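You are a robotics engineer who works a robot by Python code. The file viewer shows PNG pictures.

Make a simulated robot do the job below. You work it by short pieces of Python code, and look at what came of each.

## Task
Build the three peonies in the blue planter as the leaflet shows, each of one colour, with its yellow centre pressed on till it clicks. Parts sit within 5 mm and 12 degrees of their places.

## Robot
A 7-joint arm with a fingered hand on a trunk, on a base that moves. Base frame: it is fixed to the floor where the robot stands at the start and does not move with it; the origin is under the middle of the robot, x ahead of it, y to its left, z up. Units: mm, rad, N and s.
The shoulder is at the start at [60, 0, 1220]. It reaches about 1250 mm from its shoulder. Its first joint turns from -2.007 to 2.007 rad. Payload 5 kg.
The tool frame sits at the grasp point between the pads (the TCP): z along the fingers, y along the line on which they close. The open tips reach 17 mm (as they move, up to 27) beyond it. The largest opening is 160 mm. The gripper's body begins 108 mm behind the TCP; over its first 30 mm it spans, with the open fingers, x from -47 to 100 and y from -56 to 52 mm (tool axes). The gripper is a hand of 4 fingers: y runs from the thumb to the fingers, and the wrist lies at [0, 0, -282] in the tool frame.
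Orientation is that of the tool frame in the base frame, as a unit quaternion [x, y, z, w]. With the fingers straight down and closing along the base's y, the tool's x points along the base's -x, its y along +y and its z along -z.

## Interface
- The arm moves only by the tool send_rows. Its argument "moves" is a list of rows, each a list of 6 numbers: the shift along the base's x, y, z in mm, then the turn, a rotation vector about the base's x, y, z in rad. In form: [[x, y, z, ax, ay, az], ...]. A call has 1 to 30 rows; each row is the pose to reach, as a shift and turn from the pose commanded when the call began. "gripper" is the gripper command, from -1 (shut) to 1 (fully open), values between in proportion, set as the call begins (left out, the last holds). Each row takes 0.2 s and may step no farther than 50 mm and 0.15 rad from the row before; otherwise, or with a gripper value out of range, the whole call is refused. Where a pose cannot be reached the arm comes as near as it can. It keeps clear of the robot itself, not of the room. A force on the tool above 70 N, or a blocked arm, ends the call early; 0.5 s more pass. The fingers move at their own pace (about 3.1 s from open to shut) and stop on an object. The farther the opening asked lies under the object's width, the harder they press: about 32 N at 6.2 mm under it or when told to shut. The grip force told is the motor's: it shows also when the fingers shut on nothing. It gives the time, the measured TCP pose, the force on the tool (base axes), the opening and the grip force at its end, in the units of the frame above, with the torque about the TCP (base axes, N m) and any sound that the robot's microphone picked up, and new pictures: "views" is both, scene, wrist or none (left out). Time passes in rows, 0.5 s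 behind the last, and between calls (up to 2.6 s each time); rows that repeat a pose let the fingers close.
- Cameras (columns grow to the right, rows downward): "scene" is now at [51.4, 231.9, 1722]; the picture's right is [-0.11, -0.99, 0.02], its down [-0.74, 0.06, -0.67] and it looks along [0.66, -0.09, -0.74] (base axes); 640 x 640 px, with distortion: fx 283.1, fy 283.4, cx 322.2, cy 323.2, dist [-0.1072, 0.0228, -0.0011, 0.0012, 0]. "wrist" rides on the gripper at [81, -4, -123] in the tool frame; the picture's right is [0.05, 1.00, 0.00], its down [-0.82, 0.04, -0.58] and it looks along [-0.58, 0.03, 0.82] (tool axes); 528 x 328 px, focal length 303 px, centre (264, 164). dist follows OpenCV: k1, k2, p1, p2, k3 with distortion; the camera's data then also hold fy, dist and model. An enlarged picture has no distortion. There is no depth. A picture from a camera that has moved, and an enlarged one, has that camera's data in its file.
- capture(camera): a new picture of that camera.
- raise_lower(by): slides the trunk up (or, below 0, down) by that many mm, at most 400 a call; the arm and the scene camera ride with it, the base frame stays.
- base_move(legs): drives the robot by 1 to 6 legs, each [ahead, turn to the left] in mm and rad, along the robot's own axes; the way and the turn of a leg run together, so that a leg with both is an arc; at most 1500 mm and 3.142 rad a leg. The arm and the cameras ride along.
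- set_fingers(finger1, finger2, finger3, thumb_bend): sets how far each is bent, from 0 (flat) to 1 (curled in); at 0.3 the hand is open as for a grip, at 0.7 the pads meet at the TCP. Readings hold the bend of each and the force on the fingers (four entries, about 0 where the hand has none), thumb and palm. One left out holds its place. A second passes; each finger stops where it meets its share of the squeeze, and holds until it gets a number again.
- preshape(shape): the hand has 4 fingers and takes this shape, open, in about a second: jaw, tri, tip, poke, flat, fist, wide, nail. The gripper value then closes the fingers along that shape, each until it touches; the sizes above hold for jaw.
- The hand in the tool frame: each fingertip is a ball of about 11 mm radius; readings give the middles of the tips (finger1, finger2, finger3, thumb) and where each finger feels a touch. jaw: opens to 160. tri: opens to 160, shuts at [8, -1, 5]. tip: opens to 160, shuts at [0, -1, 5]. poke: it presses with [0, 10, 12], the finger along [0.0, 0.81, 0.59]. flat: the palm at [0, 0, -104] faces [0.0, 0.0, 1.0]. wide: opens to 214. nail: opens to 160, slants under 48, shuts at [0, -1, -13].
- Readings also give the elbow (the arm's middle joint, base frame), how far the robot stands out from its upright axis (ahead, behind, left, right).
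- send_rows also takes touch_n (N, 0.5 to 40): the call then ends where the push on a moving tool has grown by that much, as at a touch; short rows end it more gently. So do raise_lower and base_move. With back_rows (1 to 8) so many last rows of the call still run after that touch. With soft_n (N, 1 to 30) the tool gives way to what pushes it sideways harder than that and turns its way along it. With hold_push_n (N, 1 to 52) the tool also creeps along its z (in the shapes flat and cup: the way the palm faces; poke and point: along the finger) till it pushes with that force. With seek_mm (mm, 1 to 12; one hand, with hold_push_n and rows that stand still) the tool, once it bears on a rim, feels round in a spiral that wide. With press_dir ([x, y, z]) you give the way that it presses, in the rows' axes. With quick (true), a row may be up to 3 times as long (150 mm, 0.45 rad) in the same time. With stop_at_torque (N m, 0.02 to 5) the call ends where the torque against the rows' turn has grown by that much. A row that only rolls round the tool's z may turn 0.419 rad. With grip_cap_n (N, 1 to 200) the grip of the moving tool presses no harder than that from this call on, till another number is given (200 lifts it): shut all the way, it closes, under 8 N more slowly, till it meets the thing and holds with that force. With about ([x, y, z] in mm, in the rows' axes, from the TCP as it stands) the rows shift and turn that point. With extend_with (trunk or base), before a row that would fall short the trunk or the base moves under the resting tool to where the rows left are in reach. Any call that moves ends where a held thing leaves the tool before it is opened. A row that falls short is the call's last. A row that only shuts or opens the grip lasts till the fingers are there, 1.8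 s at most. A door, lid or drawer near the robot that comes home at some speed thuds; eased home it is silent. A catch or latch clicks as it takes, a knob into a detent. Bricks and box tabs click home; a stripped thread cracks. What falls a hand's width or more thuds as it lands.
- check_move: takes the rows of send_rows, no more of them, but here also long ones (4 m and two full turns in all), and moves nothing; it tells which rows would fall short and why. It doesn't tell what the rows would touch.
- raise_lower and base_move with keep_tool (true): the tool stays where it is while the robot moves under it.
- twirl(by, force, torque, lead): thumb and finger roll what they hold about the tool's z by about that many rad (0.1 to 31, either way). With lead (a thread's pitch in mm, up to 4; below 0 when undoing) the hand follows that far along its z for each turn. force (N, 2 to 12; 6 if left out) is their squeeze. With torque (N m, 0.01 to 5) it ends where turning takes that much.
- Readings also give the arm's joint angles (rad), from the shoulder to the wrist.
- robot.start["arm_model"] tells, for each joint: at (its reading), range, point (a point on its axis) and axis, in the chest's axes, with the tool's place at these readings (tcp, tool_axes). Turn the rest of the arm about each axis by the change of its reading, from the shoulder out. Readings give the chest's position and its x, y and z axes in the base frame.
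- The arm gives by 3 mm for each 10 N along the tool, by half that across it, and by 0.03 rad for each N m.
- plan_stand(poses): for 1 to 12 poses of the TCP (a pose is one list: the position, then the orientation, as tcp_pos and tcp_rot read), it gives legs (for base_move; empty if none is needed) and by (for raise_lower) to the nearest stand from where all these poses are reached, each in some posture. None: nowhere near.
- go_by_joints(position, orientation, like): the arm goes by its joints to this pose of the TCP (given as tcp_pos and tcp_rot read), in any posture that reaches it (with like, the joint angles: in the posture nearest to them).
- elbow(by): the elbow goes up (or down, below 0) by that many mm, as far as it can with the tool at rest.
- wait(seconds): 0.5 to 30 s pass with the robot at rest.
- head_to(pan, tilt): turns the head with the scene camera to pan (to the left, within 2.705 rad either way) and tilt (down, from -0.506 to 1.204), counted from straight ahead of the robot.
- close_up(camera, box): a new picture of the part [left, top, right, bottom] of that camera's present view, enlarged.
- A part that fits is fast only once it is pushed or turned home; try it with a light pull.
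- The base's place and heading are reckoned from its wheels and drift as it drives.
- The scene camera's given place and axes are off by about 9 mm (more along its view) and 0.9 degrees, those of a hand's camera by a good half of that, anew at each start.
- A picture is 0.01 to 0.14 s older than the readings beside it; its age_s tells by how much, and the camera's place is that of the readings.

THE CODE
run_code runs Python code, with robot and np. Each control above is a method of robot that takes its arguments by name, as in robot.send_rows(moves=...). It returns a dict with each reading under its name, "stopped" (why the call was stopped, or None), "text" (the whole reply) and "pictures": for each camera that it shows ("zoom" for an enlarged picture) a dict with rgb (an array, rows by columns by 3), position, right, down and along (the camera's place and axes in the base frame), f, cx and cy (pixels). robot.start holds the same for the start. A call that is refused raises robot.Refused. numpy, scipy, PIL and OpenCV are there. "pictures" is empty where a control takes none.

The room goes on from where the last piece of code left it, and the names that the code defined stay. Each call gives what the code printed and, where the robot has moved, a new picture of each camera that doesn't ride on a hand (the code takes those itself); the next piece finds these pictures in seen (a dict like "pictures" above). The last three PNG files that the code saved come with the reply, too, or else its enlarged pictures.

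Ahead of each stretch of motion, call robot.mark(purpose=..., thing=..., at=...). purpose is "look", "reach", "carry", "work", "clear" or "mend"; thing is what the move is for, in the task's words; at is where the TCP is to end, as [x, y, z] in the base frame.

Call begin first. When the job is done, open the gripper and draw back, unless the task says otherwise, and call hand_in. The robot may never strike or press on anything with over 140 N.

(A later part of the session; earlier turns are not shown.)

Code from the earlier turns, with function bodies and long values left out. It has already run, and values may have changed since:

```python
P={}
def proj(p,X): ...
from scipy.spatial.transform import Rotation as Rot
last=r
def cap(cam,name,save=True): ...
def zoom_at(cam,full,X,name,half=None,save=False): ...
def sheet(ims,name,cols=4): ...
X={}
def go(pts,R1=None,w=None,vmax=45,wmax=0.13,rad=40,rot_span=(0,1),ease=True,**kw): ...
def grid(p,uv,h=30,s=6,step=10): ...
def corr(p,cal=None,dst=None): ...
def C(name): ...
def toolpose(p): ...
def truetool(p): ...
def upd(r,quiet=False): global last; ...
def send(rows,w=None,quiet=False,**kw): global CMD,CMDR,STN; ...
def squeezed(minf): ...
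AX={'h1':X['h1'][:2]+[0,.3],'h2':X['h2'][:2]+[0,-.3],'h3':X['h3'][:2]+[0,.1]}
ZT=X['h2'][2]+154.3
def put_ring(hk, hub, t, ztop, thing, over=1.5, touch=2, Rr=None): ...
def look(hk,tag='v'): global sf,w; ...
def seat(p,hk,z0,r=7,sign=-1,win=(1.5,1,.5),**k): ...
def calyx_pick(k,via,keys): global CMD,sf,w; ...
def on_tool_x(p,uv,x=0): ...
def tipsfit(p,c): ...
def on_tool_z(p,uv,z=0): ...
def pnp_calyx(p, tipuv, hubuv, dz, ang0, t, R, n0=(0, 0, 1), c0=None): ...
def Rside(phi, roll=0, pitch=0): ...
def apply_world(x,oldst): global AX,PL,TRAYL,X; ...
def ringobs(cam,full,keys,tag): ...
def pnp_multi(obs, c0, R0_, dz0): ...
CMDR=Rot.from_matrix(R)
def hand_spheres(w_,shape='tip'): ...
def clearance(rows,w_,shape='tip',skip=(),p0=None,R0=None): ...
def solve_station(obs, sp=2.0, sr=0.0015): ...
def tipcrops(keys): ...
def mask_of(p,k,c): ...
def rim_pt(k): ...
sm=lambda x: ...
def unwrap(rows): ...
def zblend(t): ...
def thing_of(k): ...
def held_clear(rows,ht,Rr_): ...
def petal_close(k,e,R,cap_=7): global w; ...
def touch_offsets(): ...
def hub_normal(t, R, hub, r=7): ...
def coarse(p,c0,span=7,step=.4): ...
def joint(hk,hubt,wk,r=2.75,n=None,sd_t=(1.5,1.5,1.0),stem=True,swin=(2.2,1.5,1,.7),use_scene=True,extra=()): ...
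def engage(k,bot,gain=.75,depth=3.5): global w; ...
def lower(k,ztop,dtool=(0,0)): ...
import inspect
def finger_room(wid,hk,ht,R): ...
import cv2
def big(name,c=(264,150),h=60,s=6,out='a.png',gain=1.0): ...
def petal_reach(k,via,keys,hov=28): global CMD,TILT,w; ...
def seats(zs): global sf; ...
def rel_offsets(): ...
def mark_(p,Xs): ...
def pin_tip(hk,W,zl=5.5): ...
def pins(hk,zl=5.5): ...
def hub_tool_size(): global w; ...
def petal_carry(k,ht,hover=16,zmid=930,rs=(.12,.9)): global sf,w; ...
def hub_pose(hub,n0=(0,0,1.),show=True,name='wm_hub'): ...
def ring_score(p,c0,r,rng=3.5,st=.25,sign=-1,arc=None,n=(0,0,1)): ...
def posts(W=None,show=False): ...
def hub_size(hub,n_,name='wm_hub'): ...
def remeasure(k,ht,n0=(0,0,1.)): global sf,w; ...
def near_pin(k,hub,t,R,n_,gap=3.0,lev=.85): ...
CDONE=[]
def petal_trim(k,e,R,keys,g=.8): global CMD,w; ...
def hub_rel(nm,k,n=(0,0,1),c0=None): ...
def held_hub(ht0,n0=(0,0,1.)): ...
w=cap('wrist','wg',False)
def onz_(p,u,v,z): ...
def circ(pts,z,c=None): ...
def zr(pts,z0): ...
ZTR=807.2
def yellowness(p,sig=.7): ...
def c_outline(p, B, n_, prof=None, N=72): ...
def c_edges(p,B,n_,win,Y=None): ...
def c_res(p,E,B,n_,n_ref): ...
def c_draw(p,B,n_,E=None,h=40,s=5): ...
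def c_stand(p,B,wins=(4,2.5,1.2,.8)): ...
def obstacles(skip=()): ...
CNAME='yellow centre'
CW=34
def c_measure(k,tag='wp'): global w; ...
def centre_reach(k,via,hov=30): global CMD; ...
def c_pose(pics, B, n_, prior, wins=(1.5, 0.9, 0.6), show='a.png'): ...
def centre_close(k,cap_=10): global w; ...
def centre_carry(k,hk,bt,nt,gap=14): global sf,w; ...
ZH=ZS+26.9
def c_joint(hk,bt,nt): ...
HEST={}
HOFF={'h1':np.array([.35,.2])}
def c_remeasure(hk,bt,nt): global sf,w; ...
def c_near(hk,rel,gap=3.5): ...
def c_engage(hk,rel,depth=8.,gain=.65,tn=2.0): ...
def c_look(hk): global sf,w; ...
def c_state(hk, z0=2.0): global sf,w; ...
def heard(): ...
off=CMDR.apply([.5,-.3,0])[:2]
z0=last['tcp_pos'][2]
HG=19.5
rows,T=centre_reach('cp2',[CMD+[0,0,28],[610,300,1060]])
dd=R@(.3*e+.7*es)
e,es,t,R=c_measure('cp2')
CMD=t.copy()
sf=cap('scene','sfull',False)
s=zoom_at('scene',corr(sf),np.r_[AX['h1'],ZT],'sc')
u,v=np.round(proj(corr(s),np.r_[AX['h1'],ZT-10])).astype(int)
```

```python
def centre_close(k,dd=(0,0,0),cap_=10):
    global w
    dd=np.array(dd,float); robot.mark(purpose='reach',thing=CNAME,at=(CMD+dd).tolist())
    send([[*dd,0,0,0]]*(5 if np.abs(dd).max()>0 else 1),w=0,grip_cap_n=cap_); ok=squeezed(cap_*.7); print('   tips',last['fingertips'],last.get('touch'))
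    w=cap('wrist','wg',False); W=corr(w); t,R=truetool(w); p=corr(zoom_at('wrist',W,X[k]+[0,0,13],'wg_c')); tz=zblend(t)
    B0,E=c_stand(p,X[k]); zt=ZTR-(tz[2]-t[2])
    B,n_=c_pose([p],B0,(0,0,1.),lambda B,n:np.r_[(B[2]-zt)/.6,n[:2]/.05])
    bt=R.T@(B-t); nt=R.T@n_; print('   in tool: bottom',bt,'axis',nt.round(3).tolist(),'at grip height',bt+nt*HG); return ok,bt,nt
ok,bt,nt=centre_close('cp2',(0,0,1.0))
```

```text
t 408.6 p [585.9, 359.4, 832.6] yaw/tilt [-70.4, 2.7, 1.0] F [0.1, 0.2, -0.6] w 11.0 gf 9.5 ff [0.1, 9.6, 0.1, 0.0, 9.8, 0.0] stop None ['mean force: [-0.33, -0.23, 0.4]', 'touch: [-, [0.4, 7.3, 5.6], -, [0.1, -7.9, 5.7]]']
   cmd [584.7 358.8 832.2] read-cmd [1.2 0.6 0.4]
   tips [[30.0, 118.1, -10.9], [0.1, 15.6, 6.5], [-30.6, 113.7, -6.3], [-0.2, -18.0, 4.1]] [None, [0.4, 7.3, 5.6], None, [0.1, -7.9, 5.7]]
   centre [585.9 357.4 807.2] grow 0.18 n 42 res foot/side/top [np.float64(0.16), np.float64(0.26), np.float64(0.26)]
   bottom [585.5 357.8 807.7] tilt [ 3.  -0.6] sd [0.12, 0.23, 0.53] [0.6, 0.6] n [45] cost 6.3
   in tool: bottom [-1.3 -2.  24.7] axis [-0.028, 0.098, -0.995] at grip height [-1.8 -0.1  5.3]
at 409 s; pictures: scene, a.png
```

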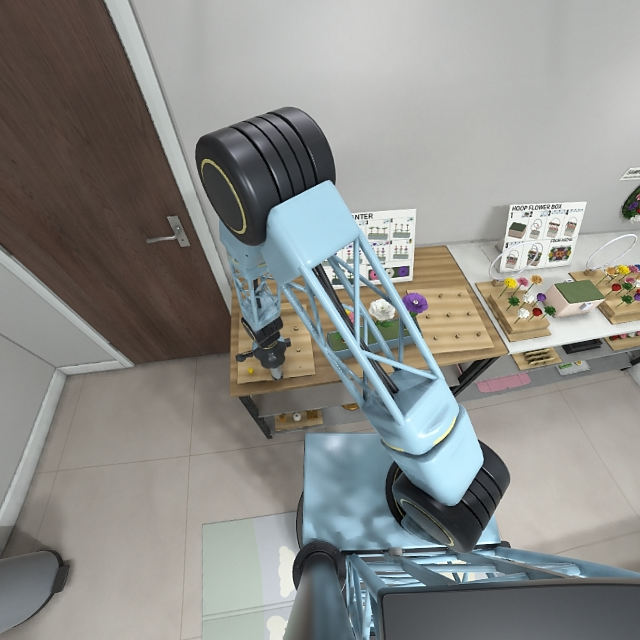

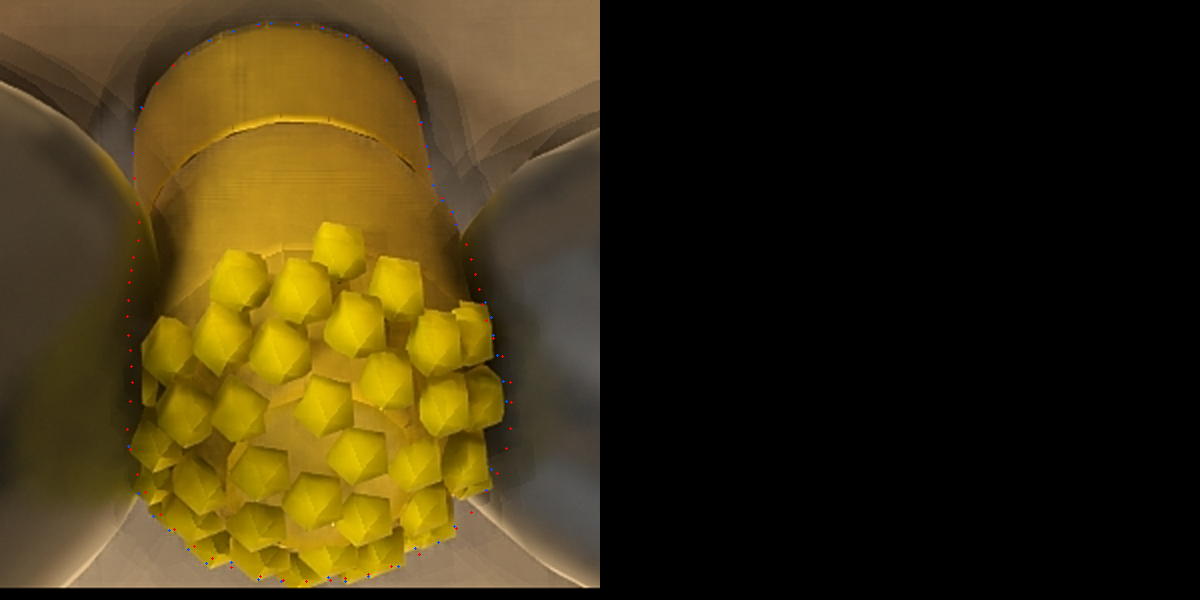

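```python
bt=np.array([.2,-2,22.8])
centre_carry('cp2','h2',bt,nt)
B,n_,t,R,tip=c_joint('h2',bt,nt)
```

```text
rows 17 hand (np.float64(14.3), 14.0, [0.0, -20.0, 4.0, 12.0], 'Sh2') held (np.float64(14.3), 13.0, 'stemh2')
t 412.5 p [698.6, 14.0, 1059.7] yaw/tilt [-45.2, 3.9, 2.7] F [-0.6, -0.3, 0.1] w 10.9 gf 9.6 ff [0.0, 9.4, 0.0, 0.1, 9.4, 0.1] stop None ['touch: [-, [-0.2, 7.9, 6.0], -, [0.0, -8.7, 4.0]]']
   cmd [ 697.9   11.4 1059.2] read-cmd [0.7 2.6 0.5]
   touch [None, [-0.2, 7.9, 6.0], None, [0.0, -8.7, 4.0]]
   h1 [0.1 0.6] 9.47 0.155 
   h2 [0.1 0.6] 9.54 0.213 
   h3 [0.  0.5] 9.51 0.168 
   scene station [-0.  -0.1 -0. ] 0.2
   S hub wrist [ 0.1 -0.3] 6.97 0.04 True scene [-0.7 -0.1] 6.53 0.1 False
   station [0.1 0.4 0.3] cost 7.9 n [54, 53] in tool [-0.4 -1.9 22.6] tip-model [ 0.1  0.2 -0.7]
   BOTTOM - TIP [0.43, 1.43, 14.8] sd [0.45, 0.34, 1.02] tilt [-1.3  0.5]
at 412 s; pictures: scene, wc.png, b.png, a.png
```

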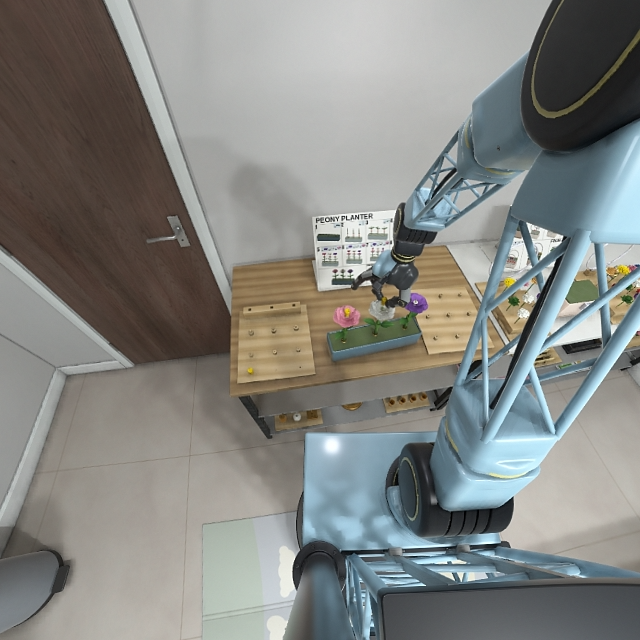

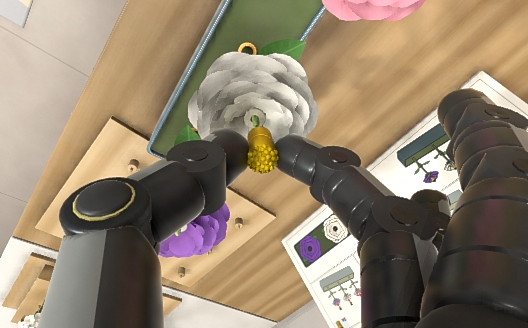

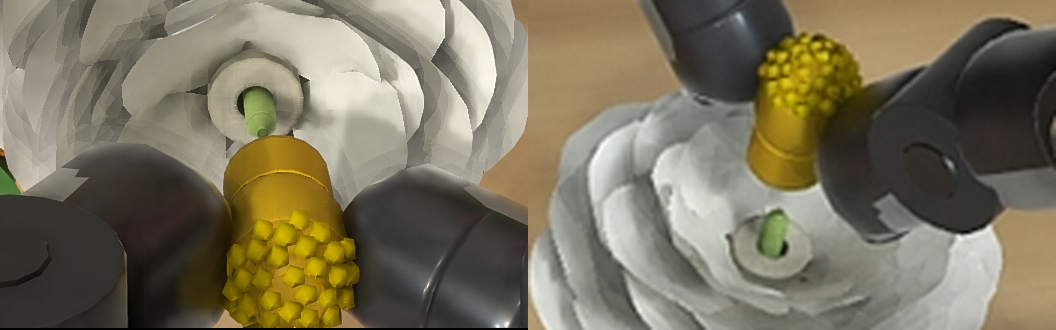

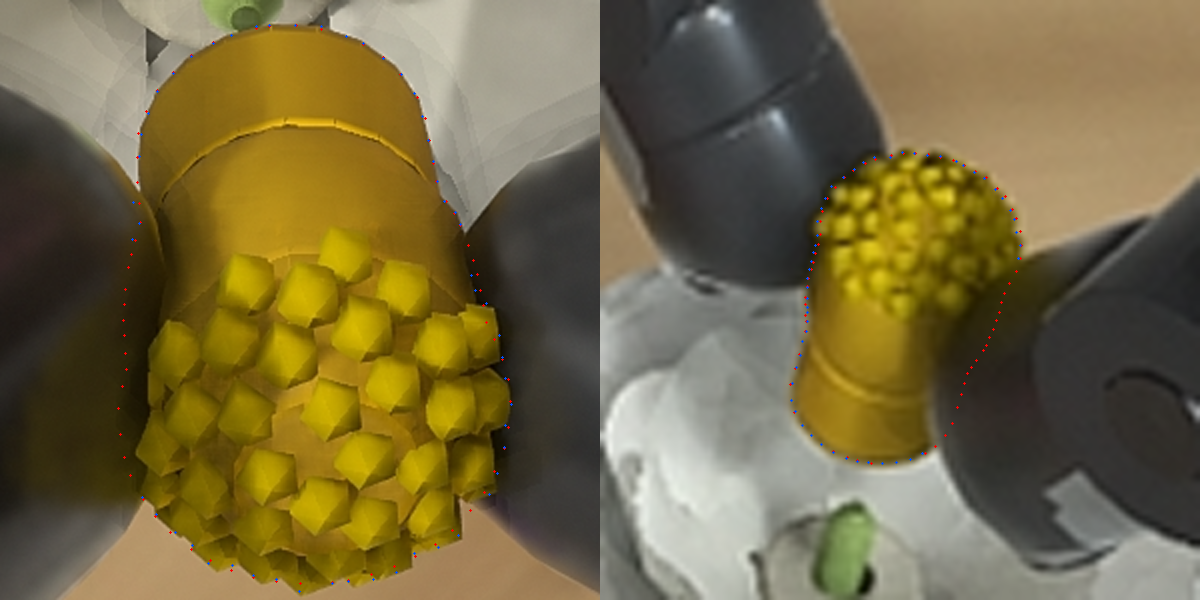

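```python
def show_tip(hk,tip):
    p=corr(zoom_at('wrist',corr(w),tip,'pt_'+hk)); uv=proj(p,tip); I=grid(p,uv,h=50,s=6); cv2.circle(I,(int((uv[0]-round(uv[0])+50.5)*6),int((uv[1]-round(uv[1])+50.5)*6)),3,(0,0,255),-1)
    s=C('sc'); us=proj(s,tip); J=grid(s,us,h=25,s=12); cv2.circle(J,(int((us[0]-round(us[0])+25.5)*12),int((us[1]-round(us[1])+25.5)*12)),3,(0,0,255),-1)
    sheet([I,J],'a.png',2); print(uv,us)
HEST.pop('h2'); HOFF['h2']=np.array([.35,.35])
B,n_,t,R,tip=c_joint('h2',bt,nt); show_tip('h2',tip)
```

```text
S hub wrist [ 0.1 -0.3] 6.97 0.05 True scene [-0.7 -0.1] 6.53 0.1 False
   station [-0.1  0.4  0.4] cost 9.4 n [52, 53] in tool [-0.4 -2.  22.6] tip-model [ 0.3  0.5 -0.7]
   BOTTOM - TIP [0.03, 1.11, 14.92] sd [0.46, 0.34, 1.03] tilt [-1.   0.7]
[264.3 164.2] [309.9 331.9]
at 412 s; pictures: a.png
```

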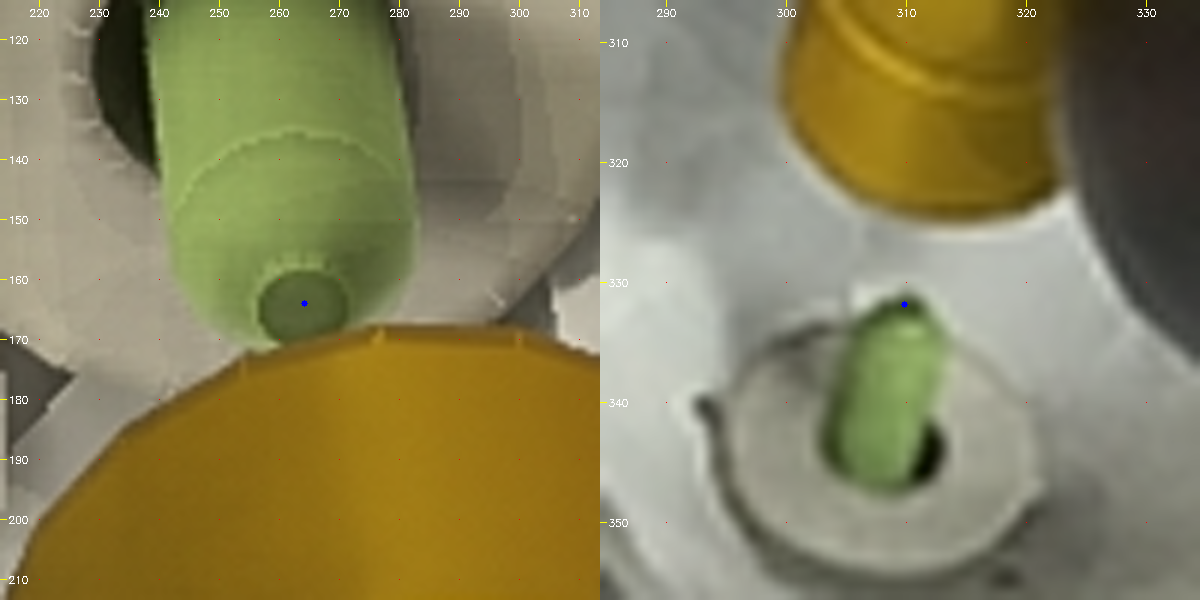

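```python
bt=R.T@(B-t); nt=R.T@n_
B,n_,t,R,tip=c_near('h2',B-tip,gap=3.0)
```

```text
t 413.5 p [698.2, 11.1, 1048.3] yaw/tilt [-45.2, 3.9, 2.7] F [-0.3, -0.8, -0.6] w 10.9 gf 10.2 ff [0.0, 9.5, 0.1, 0.1, 9.4, 0.0] stop None ['touch: [-, [-0.2, 7.7, 5.8], -, [0.4, -7.5, 4.8]]']
   cmd [ 697.8   10.3 1047.3] read-cmd [0.4 0.8 1. ]
   h1 [0.1 0.5] 9.44 0.132 
   h2 [0.  0.5] 9.51 0.141 
   h3 [-0.1  0.5] 9.49 0.153 
   scene station [-0.  -0.1  0. ] 0.1
   S hub wrist [-0.7  1. ] 6.85 0.04 True scene [-0.4 -0.2] 6.77 0.15 False
   station [ 0.3 -0.4  0.9] cost 10.1 n [53, 53] in tool [-0.  -1.9 22.1] tip-model [ 0.3  0.6 -0.8]
   BOTTOM - TIP [0.35, 0.28, 3.74] sd [0.36, 0.25, 0.74] tilt [-2.2  1. ]
at 413 s; pictures: scene, b.png, a.png
```

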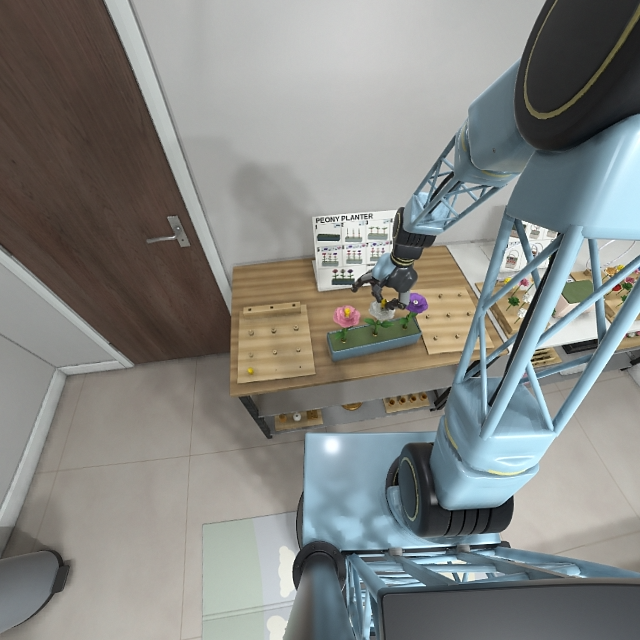

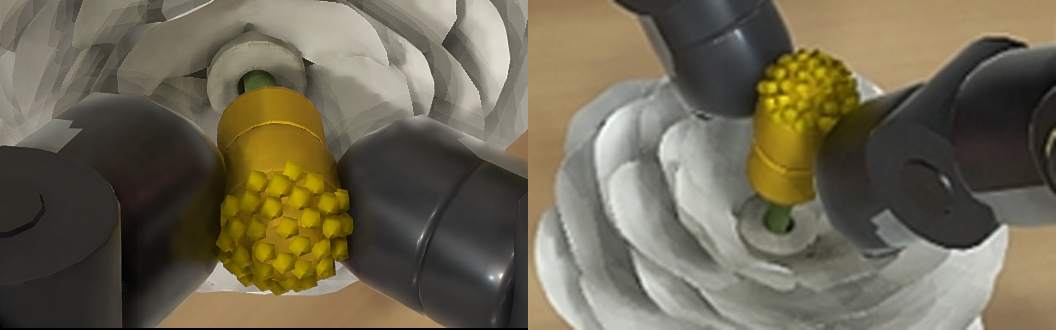

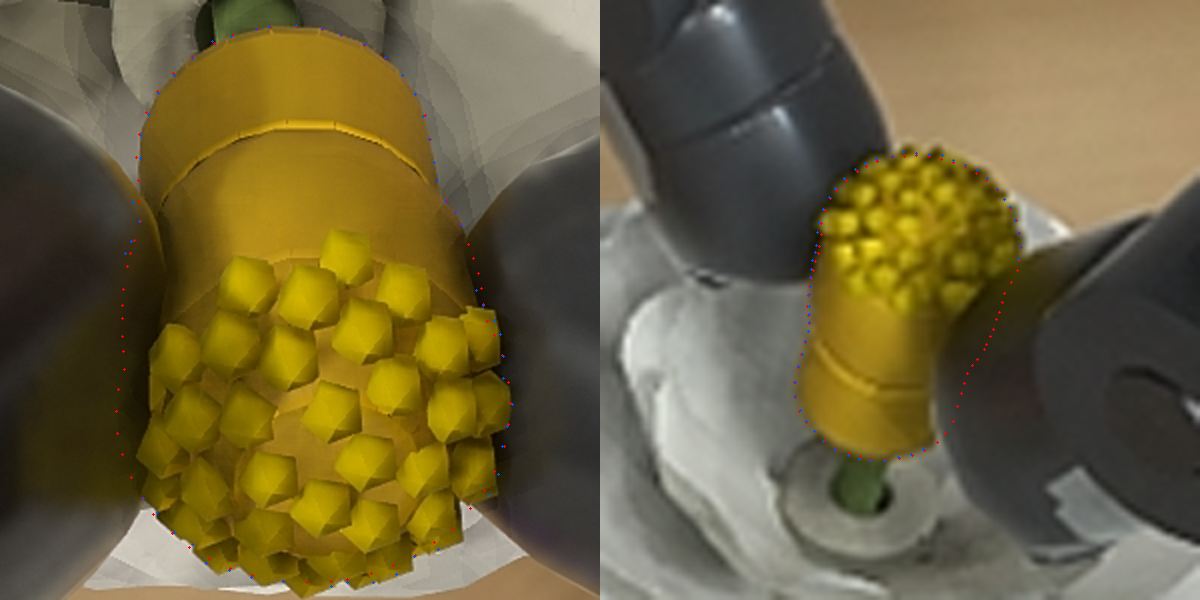

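```python
c_engage('h2',B-tip,depth=3.0,tn=1.2,gain=.8)
Hs=dict(HEST); B,n_,t,R,tip=c_remeasure('h2',bt,nt); HEST.update(Hs)
```

```text
t 415.2 p [697.5, 11.8, 1041.7] yaw/tilt [-45.2, 3.9, 2.7] F [-1.4, 0.5, 2.7] w 11.1 gf 10.4 ff [0.0, 11.0, 0.0, 0.0, 12.6, 0.0] stop stopped in row 5: the force on the tool changed by as much as was asked; the commanded pose now lies on the row's line, as far along as the tool got ['touch: [-, [0.5, 8.4, 6.0], -, [1.2, -10.0, 5.3]]', "stopped in row 5: the force on the tool changed by as much as was asked; the commanded pose now lies on the row's line, as far along as the tool got"]
   cmd [ 697.5   10.  1041.7] read-cmd [-0.   1.8  0. ]
   went -6.6 cmd -5.6 [None, [0.5, 8.4, 6.0], None, [1.2, -10.0, 5.3]] None
   h1 [0.1 0.6] 9.44 0.144 
   h2 [0.1 0.6] 9.46 0.179 
   h3 [0.  0.6] 9.47 0.148 
   scene station [-0.  -0.1 -0. ] 0.1
   S hub wrist [ 1.9 -2.8] 6.86 0.09 True scene [ 1.2 -2.5] 5.98 0.15 False
   station [-0.9  2.4 -0.6] cost 10.8 n [56, 9] in tool [-0.2 -2.1 22.3] tip-model [ 0.6  0.5 -0.6]
   BOTTOM - TIP [-2.5, 1.08, -3.69] sd [0.41, 0.29, 0.8] tilt [-0.8  0.9]
at 415 s; pictures: scene, b.png, a.png
```

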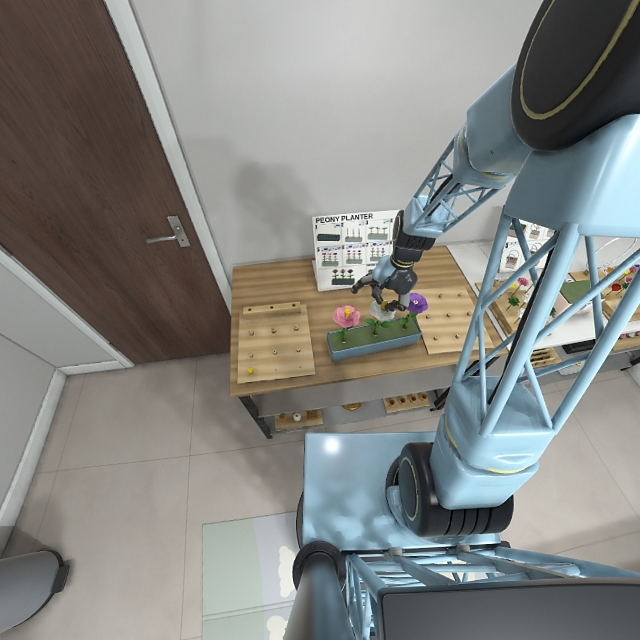

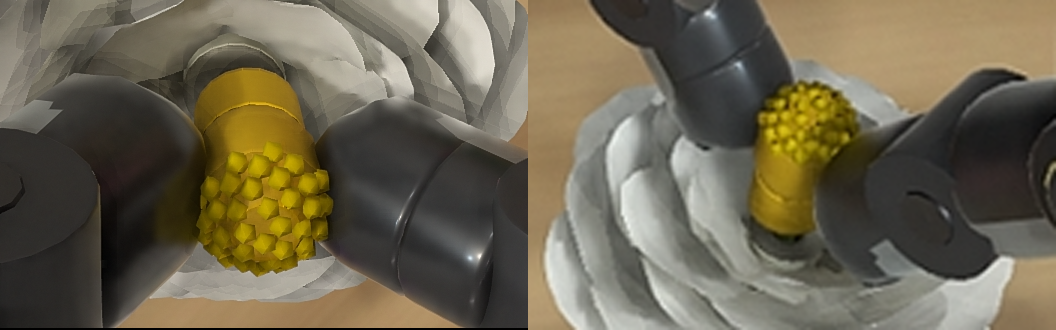

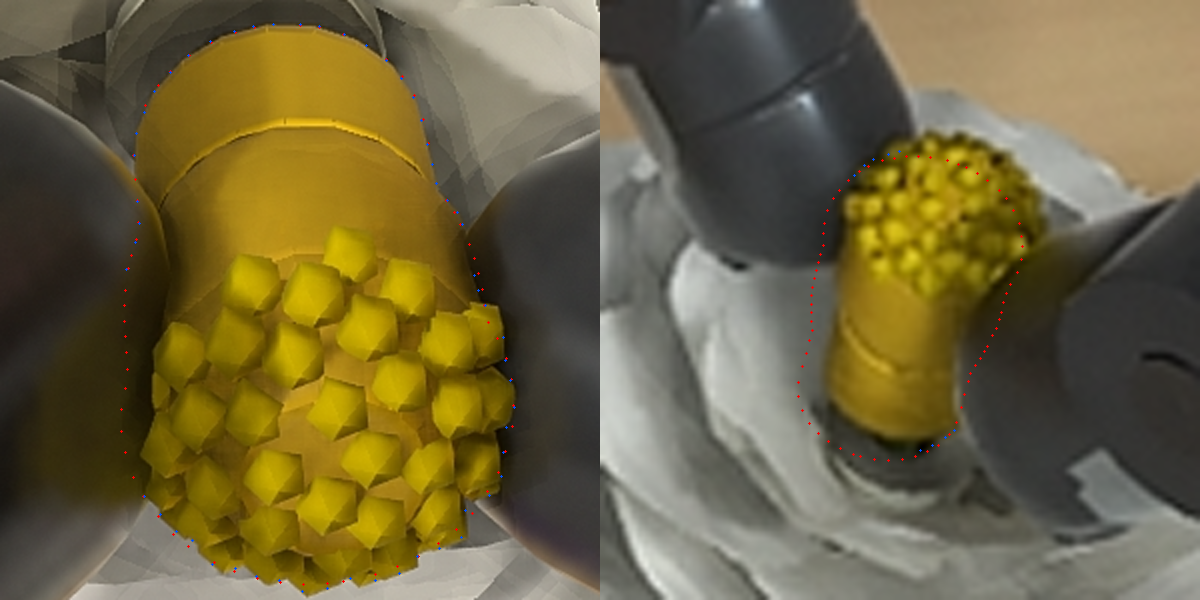

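```python
robot.mark(purpose='clear',thing=CNAME,at=CMD.tolist())
send([[0]*6],w=29); print(last['fingertips'],last.get('touch'),heard())
c_look('h2')
```

```text
t 417.3 p [698.8, 12.4, 1042.3] yaw/tilt [-45.2, 4.0, 2.7] F [1.7, 1.3, 3.5] w 30.3 gf 0.1 ff [0.0, 0.1, 0.0, 0.0, 4.7, 0.0] stop None ['mean force: [0.91, 0.83, 2.64]', 'touch: [-, -, -, [2.6, -30.7, 18.5]]']
   cmd [ 697.5   10.  1041.7] read-cmd [1.3 2.4 0.6]
[[29.6, 124.2, -14.0], [-0.4, 24.6, 6.3], [-29.4, 125.9, -15.4], [-0.1, -26.9, 4.4]] [None, None, None, [2.6, -30.7, 18.5]] []
   h1 [-0.1  0.5] 9.43 0.148 
   h2 [-0.   0.6] 9.51 0.136 
   h3 [-0.1  0.6] 9.51 0.132 
   scene station [-0.  -0.1  0. ] 0.1
at 417 s; pictures: scene, b.png
```

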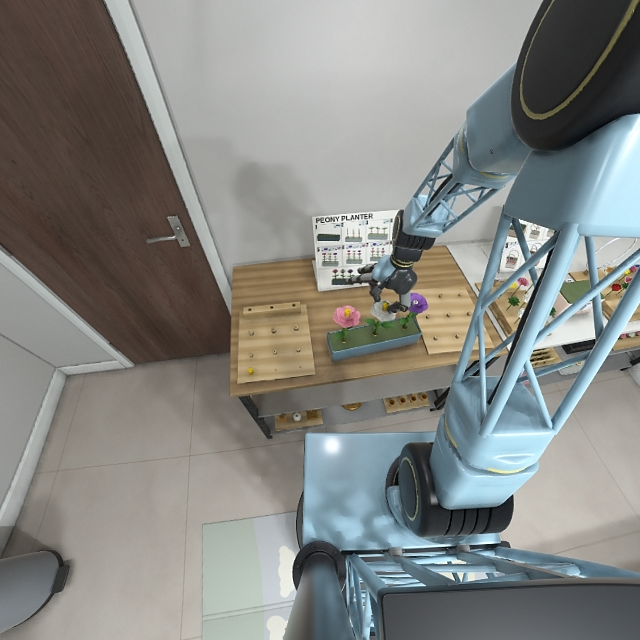

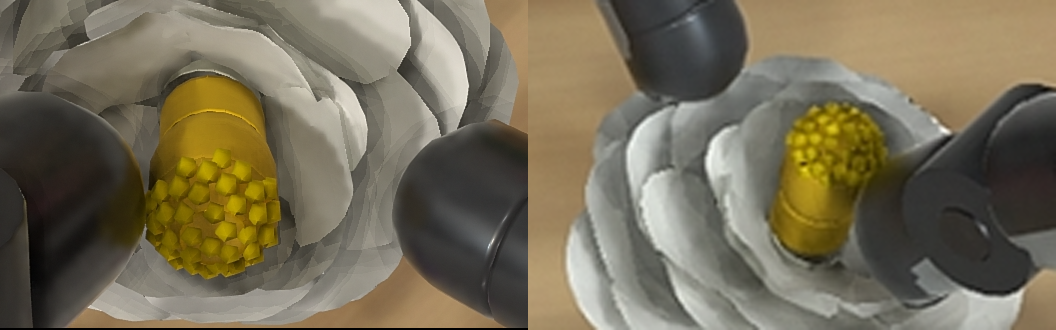

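```python
dd=np.r_[CMDR.apply([0,-1.0,0])[:2],19.5]; robot.mark(purpose='clear',thing=CNAME,at=(CMD+dd).tolist())
send([[0,0,2,0,0,0],[0,0,6,0,0,0],[*(dd[:2]*.5),13,0,0,0],[*dd,0,0,0]]); print(last['fingertips'],last.get('touch'),heard())
B,n_,top,t,R=c_state('h2')
```

```text
t 418.6 p [698.4, 11.1, 1061.1] yaw/tilt [-45.3, 4.1, 2.6] F [0.2, -1.1, 0.2] w 30.3 gf 0.0 ff [0.1, 0.0, 0.1, 0.0, 0.0, 0.1] stop None []
   cmd [ 696.8    9.3 1061.2] read-cmd [ 1.6  1.8 -0.1]
[[29.6, 124.2, -14.0], [-0.4, 24.6, 6.3], [-29.4, 125.9, -15.4], [0.2, -28.0, 4.1]] None []
   h1 [0.1 0.5] 9.46 0.165 
   h2 [0.1 0.6] 9.49 0.177 
   h3 [0.1 0.6] 9.57 0.17 
   scene station [-0.  -0.1  0. ] 0.1
   bottom [ 698.1   11.4 1014.4] tilt [-0.9 -4.4] sd [0.15, 0.13, 0.32] [1.2, 0.7] n [41] cost 11.6
   bottom [ 698.4   10.6 1014.3] tilt [ 0.3 -1.1] sd [0.09, 0.07, 0.19] [0.4, 0.3] n [69] cost 13.8
   ABOVE HUB 1.9 top in tool [-1.7 -2.1 22.4] tool [ 697.2   11.8 1060.8] [698.4, 11.1, 1061.1]
at 419 s; pictures: scene, b.png, a.png
```

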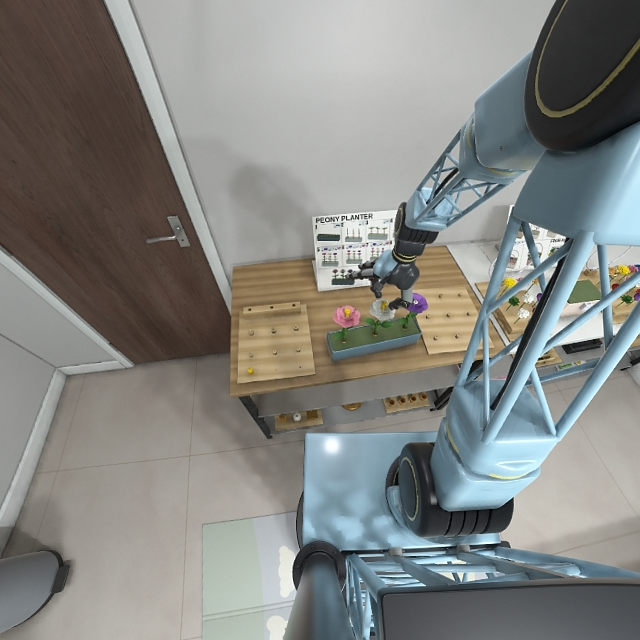

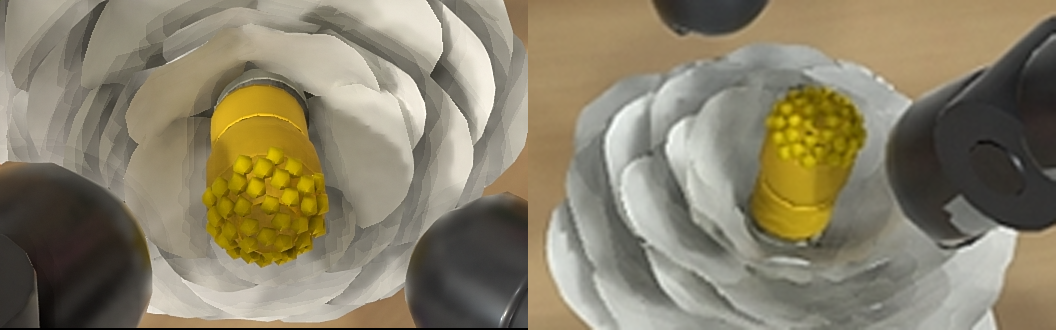

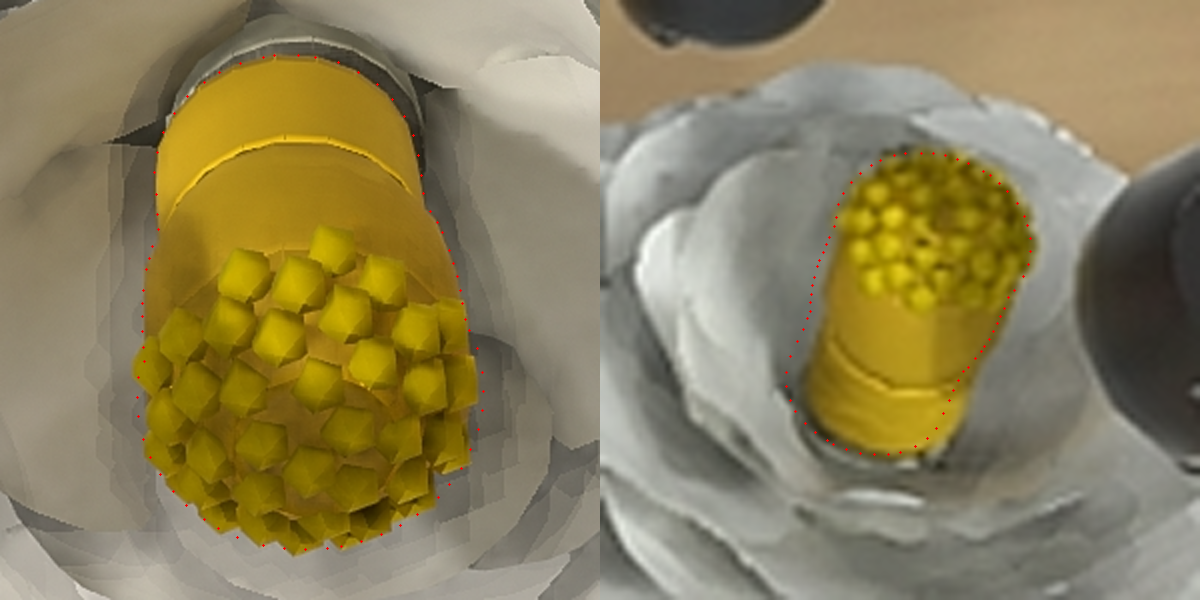

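```python
def c_press(top):
    off=CMDR.apply([top[0]-.3,top[1]+1.7,0])[:2]; up_=max(0,21.5-top[2]); robot.mark(purpose='work',thing=CNAME,at=(CMD+[*off,-(top[2]-14.5)]).tolist())
    send([[*off,up_,0,0,0]]*3,w=0,grip_cap_n=12); print(last['fingertips'],last.get('touch'),heard())
    z0=last['tcp_pos'][2]; L_=top[2]+up_-7.5
    send([[0,0,-z,0,0,0] for z in np.r_[2.,np.arange(3.5,L_,1.2)]],touch_n=12); print('went',round(last['tcp_pos'][2]-z0,1),last['fingertips'],last.get('touch'),heard())
c_press(top)
c_look('h2'); zoom_at('wrist',corr(w),np.r_[AX['h2'],ZH+3],'wez',save=False); big('wez',(264,130),95,3,'a.png',1.2)
```

```text
t 419.6 p [699.7, 9.3, 1062.4] yaw/tilt [-45.4, 3.9, 2.5] F [0.4, 0.3, 0.0] w 8.2 gf 0.1 ff [0.0, 0.0, 0.1, 0.0, 0.0, 0.1] stop None ['mean force: [0.24, 0.23, -0.03]']
   cmd [ 698.     7.6 1061.2] read-cmd [1.7 1.7 1.2]
[[29.6, 124.2, -14.0], [0.2, 13.7, 5.7], [-29.4, 125.9, -15.4], [0.5, -16.5, 4.1]] None []
t 422.4 p [699.1, 9.2, 1053.8] yaw/tilt [-45.4, 4.0, 2.7] F [-0.1, 0.1, 4.1] w 0.0 gf 4.9 ff [0.0, 0.0, 0.1, 0.0, 5.6, 0.1] stop stopped in row 11: the force on the tool changed by as much as was asked; the commanded pose now lies on the row's line, as far along as the tool got ['touch: [-, -, -, [1.5, -2.9, 10.0]]', 'heard: snap', "stopped in row 11: the force on the tool changed by as much as was asked; the commanded pose now lies on the row's line, as far along as the tool got"]
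   cmd [ 698.     7.6 1053.8] read-cmd [1.1 1.6 0. ]
went -8.6 [[29.7, 113.0, -4.1], [0.1, 7.1, 6.2], [-29.6, 112.1, -5.1], [0.3, -9.9, 3.7]] [None, None, None, [1.5, -2.9, 10.0]] ['heard: snap']
   h1 [0.  0.6] 9.47 0.179 
   h2 [0.1 0.7] 9.55 0.182 
   h3 [0.1 0.6] 9.57 0.161 
   scene station [-0.  -0.1  0. ] 0.1
at 422 s; pictures: scene, b.png, a.png
```

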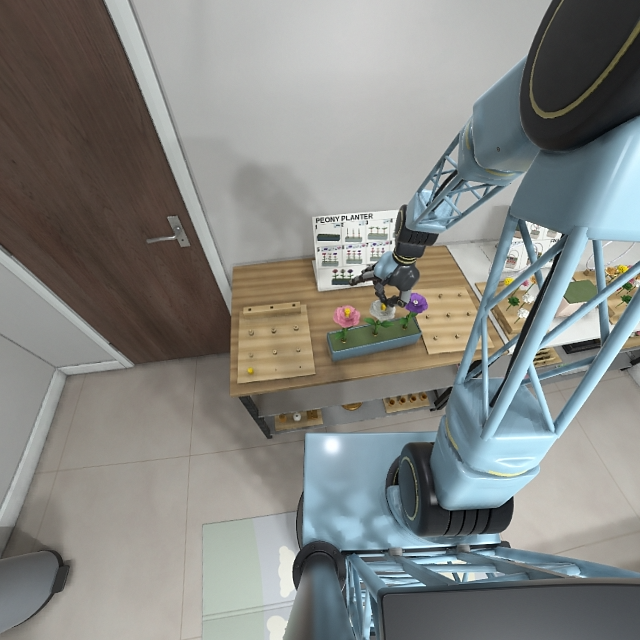

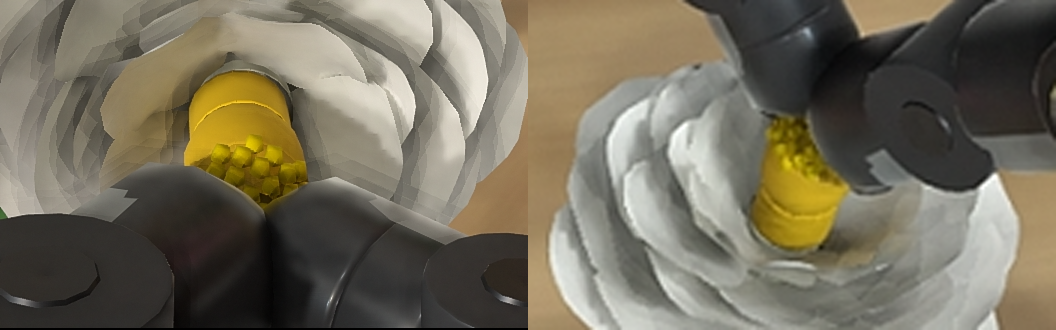

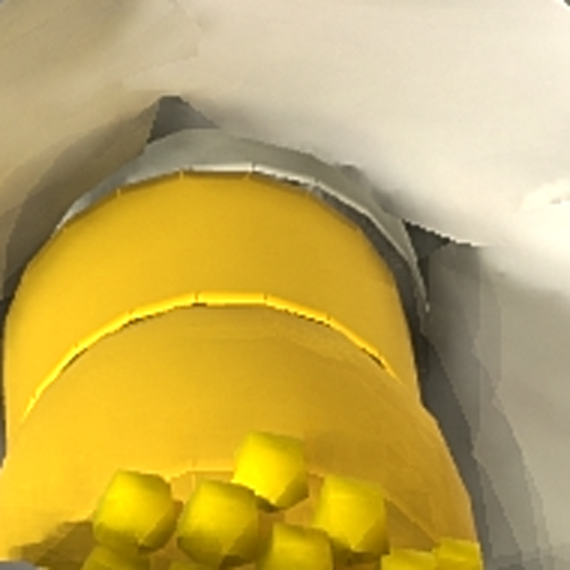

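```python
CDONE.append('h2'); HG=20.0
rows,T=centre_reach('cp1',[CMD+[0,0,30],[610,330,1084]])
robot.mark(purpose='reach',thing=CNAME,at=T.tolist())
assert clearance(rows[2:]-rows[2],CW,'tip',p0=CMD+rows[2,:3],R0=Rot.from_rotvec(rows[2,3:])*CMDR)[0]>10
send(rows,w=CW); print(heard())
e,es,t,R=c_measure('cp1')
CMD=t.copy(); dd=R@(.2*e+.8*es); robot.mark(purpose='reach',thing=CNAME,at=(CMD+dd).tolist())
go([CMD+dd],None,vmax=12)
e,es,t,R=c_measure('cp1'); CMD=t.copy(); print(last['fingertips'])
```

```text
rows 17 [(np.float64(21.7), 15.0, [0.0, -30.0, 4.0, 12.0], 'cp1'), (np.float64(22.3), 15.0, [0.0, 60.0, 6.0, 11.0], 'post cx1')]
t 426.2 p [573.2, 442.5, 859.3] yaw/tilt [-70.2, 2.9, 1.1] F [1.0, -1.1, -0.3] w 34.5 gf 0.0 ff [0.1, 0.1, 0.0, 0.1, 0.0, 0.0] stop None []
   cmd [573.3 443.1 862. ] read-cmd [-0.1 -0.6 -2.7]
[]
   centre [571.6 442.4 807.2] grow -0.05 n 72 res foot/side/top [np.float64(-0.03), np.float64(-0.06), np.float64(-0.0)]
   tool [572.6 442.1 857.4] read [573.2, 442.5, 859.3] LEFT [-0.2 -1.5 26.1] by size [-0.2 -1.5 26. ]
t 427.5 p [573.6, 443.4, 833.5] yaw/tilt [-70.2, 2.9, 1.1] F [-0.2, -0.3, 0.5] w 34.5 gf 0.1 ff [0.1, 0.1, 0.0, 0.0, 0.0, 0.0] stop None []
   cmd [572.6 441.9 831.4] read-cmd [1.  1.5 2.1]
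   centre [573.3 441.9 807.2] grow 0.06 n 71 res foot/side/top [np.float64(0.08), np.float64(0.02), np.float64(0.15)]
   tool [574.  442.2 833.7] read [573.6, 443.4, 833.5] LEFT [-0.4 -0.1  1.5] by size [ 0.1 -0.1  0.7]
[[29.7, 124.3, -15.9], [0.1, 28.4, 6.6], [-30.0, 124.6, -14.8], [-0.2, -30.3, 3.9]]
at 427 s; pictures: scene, wp.png, a.png
```

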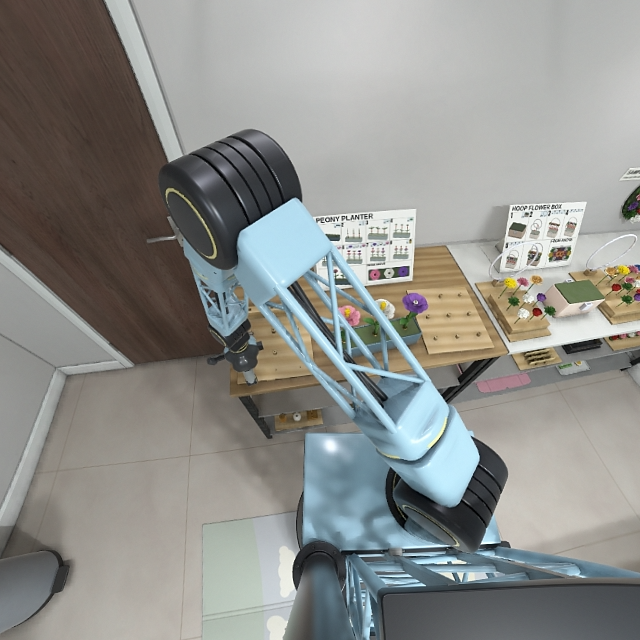

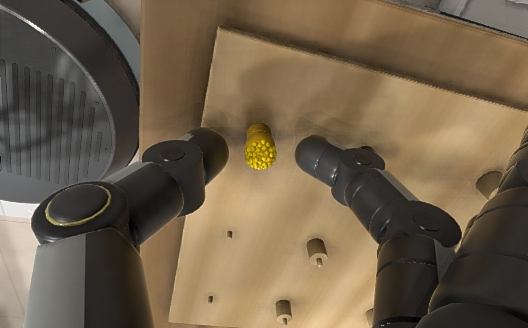

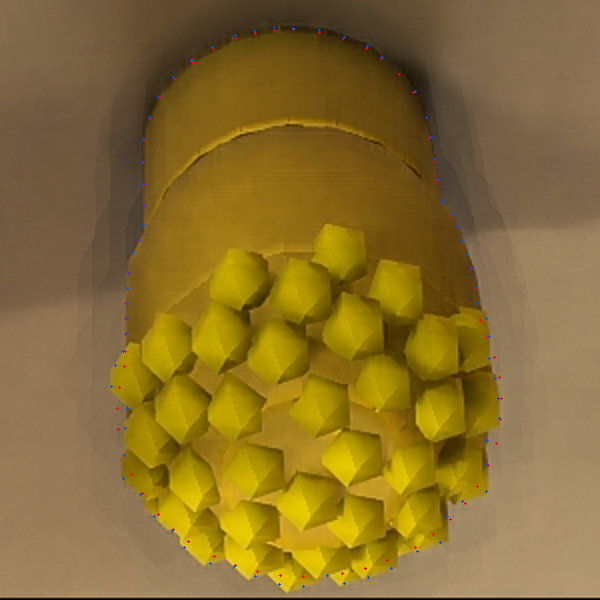

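```python
ok,bt,nt=centre_close('cp1')
upd(robot.wait(seconds=0.5)); print(last['fingertips'],last.get('touch'))
```

```text
t 429.0 p [573.8, 443.4, 833.6] yaw/tilt [-70.1, 2.9, 1.0] F [-0.4, 0.1, 0.1] w 12.3 gf 9.6 ff [0.0, 6.6, 0.0, 0.0, 6.6, 0.0] stop None ['mean force: [0.01, 0.22, 0.14]', 'touch: [-, [-0.1, 6.7, 5.8], -, [1.1, -9.6, 5.1]]']
   cmd [574.  442.2 833.7] read-cmd [-0.2  1.2 -0.1]
   tips [[30.1, 120.1, -10.2], [0.5, 14.1, 6.6], [-29.6, 119.6, -10.7], [0.3, -19.9, 3.8]] [None, [-0.1, 6.7, 5.8], None, [1.1, -9.6, 5.1]]
   centre [572.9 441.6 807.2] grow 0.08 n 53 res foot/side/top [np.float64(0.11), np.float64(0.03), np.float64(0.11)]
   bottom [572.8 441.8 806.9] tilt [ 1.6 -2.7] sd [0.11, 0.2, 0.44] [0.4, 0.6] n [46] cost 12.3
   in tool: bottom [-0.  -2.7 26.7] axis [-0.053, 0.067, -0.996] at grip height [-1.1 -1.4  6.8]
t 429.5 p [573.8, 443.4, 833.6] yaw/tilt [-70.1, 2.9, 1.0] F [-0.6, -0.1, 0.4] w 12.9 gf 10.3 ff [0.0, 8.8, 0.1, 0.1, 8.8, 0.0] stop None ['mean force: [-0.31, 0.21, 0.24]', 'touch: [-, [0.6, 5.9, 4.3], -, [1.1, -10.8, 4.7]]']
[[29.9, 108.1, -2.9], [0.5, 14.1, 6.6], [-29.9, 108.2, -1.8], [0.3, -19.9, 3.8]] [None, [0.6, 5.9, 4.3], None, [1.1, -10.8, 4.7]]
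at 429 s; pictures: scene, a.png
```

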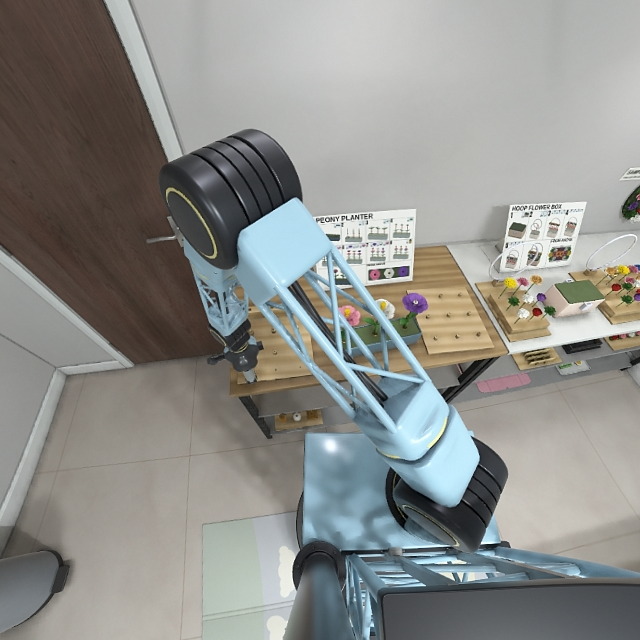

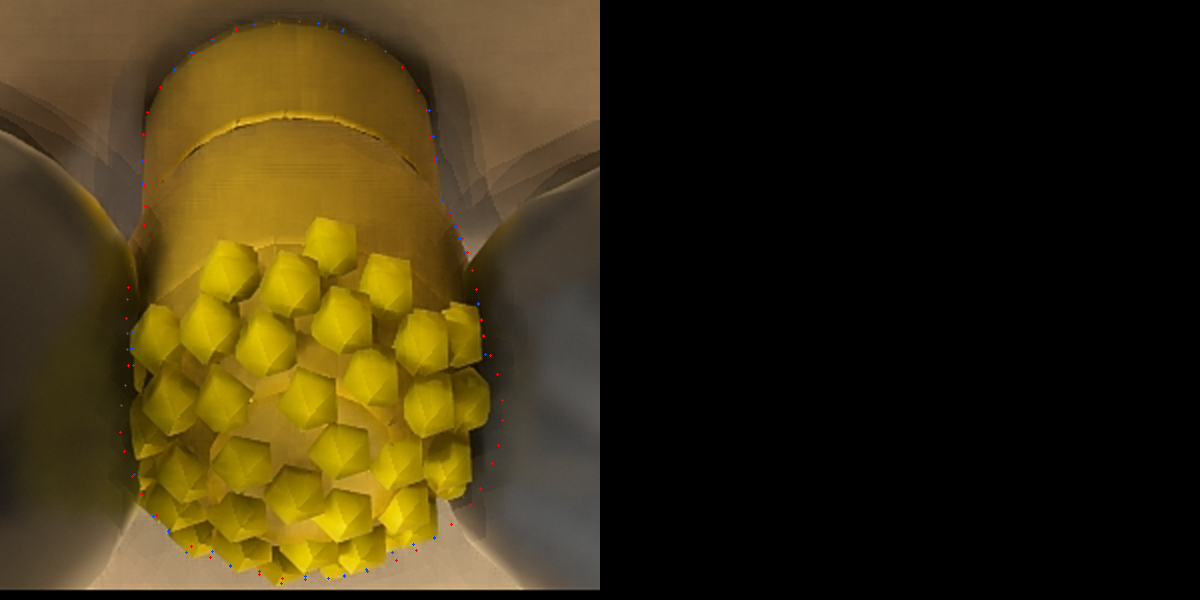

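```python
bt=np.array([.7,-2.9,25.5])
_src=inspect.getsource(centre_carry).replace('zt=T[2]+20','zt=T[2]+26'); exec(_src)
centre_carry('cp1','h3',bt,nt)
HOFF['h3']=np.zeros(2); B,n_,t,R,tip=c_joint('h3',bt,nt)
```

```text
rows 21 hand (np.float64(17.5), 18.0, [0.0, -20.0, 4.0, 12.0], 'Sh3') held (np.float64(14.3), 17.0, 'stemh3')
t 434.2 p [726.2, -99.9, 1060.7] yaw/tilt [-45.6, 3.5, 1.3] F [-0.1, -0.2, 0.4] w 12.5 gf 9.9 ff [0.0, 8.7, 0.0, 0.1, 8.6, 0.0] stop None ['touch: [-, [-0.7, 7.7, 4.6], -, [1.0, -9.2, 4.6]]']
   cmd [ 726.   -99.1 1062. ] read-cmd [ 0.2 -0.8 -1.3]
   touch [None, [-0.7, 7.7, 4.6], None, [1.0, -9.2, 4.6]]
   h1 [0.1 0.5] 9.42 0.12 
   h2 [0.2 0.6] 9.48 0.137 
   h3 [0.2 0.7] 9.53 0.167 
   scene station [-0.  -0.1  0. ] 0.2
   S hub wrist [ 0.6 -0.1] 6.97 0.05 True scene [-0.1  0.2] 6.95 0.08 True
   station [-0.6  0.7  0.7] cost 10.6 n [55, 44] in tool [ 0.7 -2.5 24.7] tip-model [ 0.3  0.2 -1.4]
   BOTTOM - TIP [-0.86, 0.1, 15.29] sd [0.31, 0.24, 0.62] tilt [-0.5  0.8]
at 434 s; pictures: scene, wc.png, b.png, a.png
```

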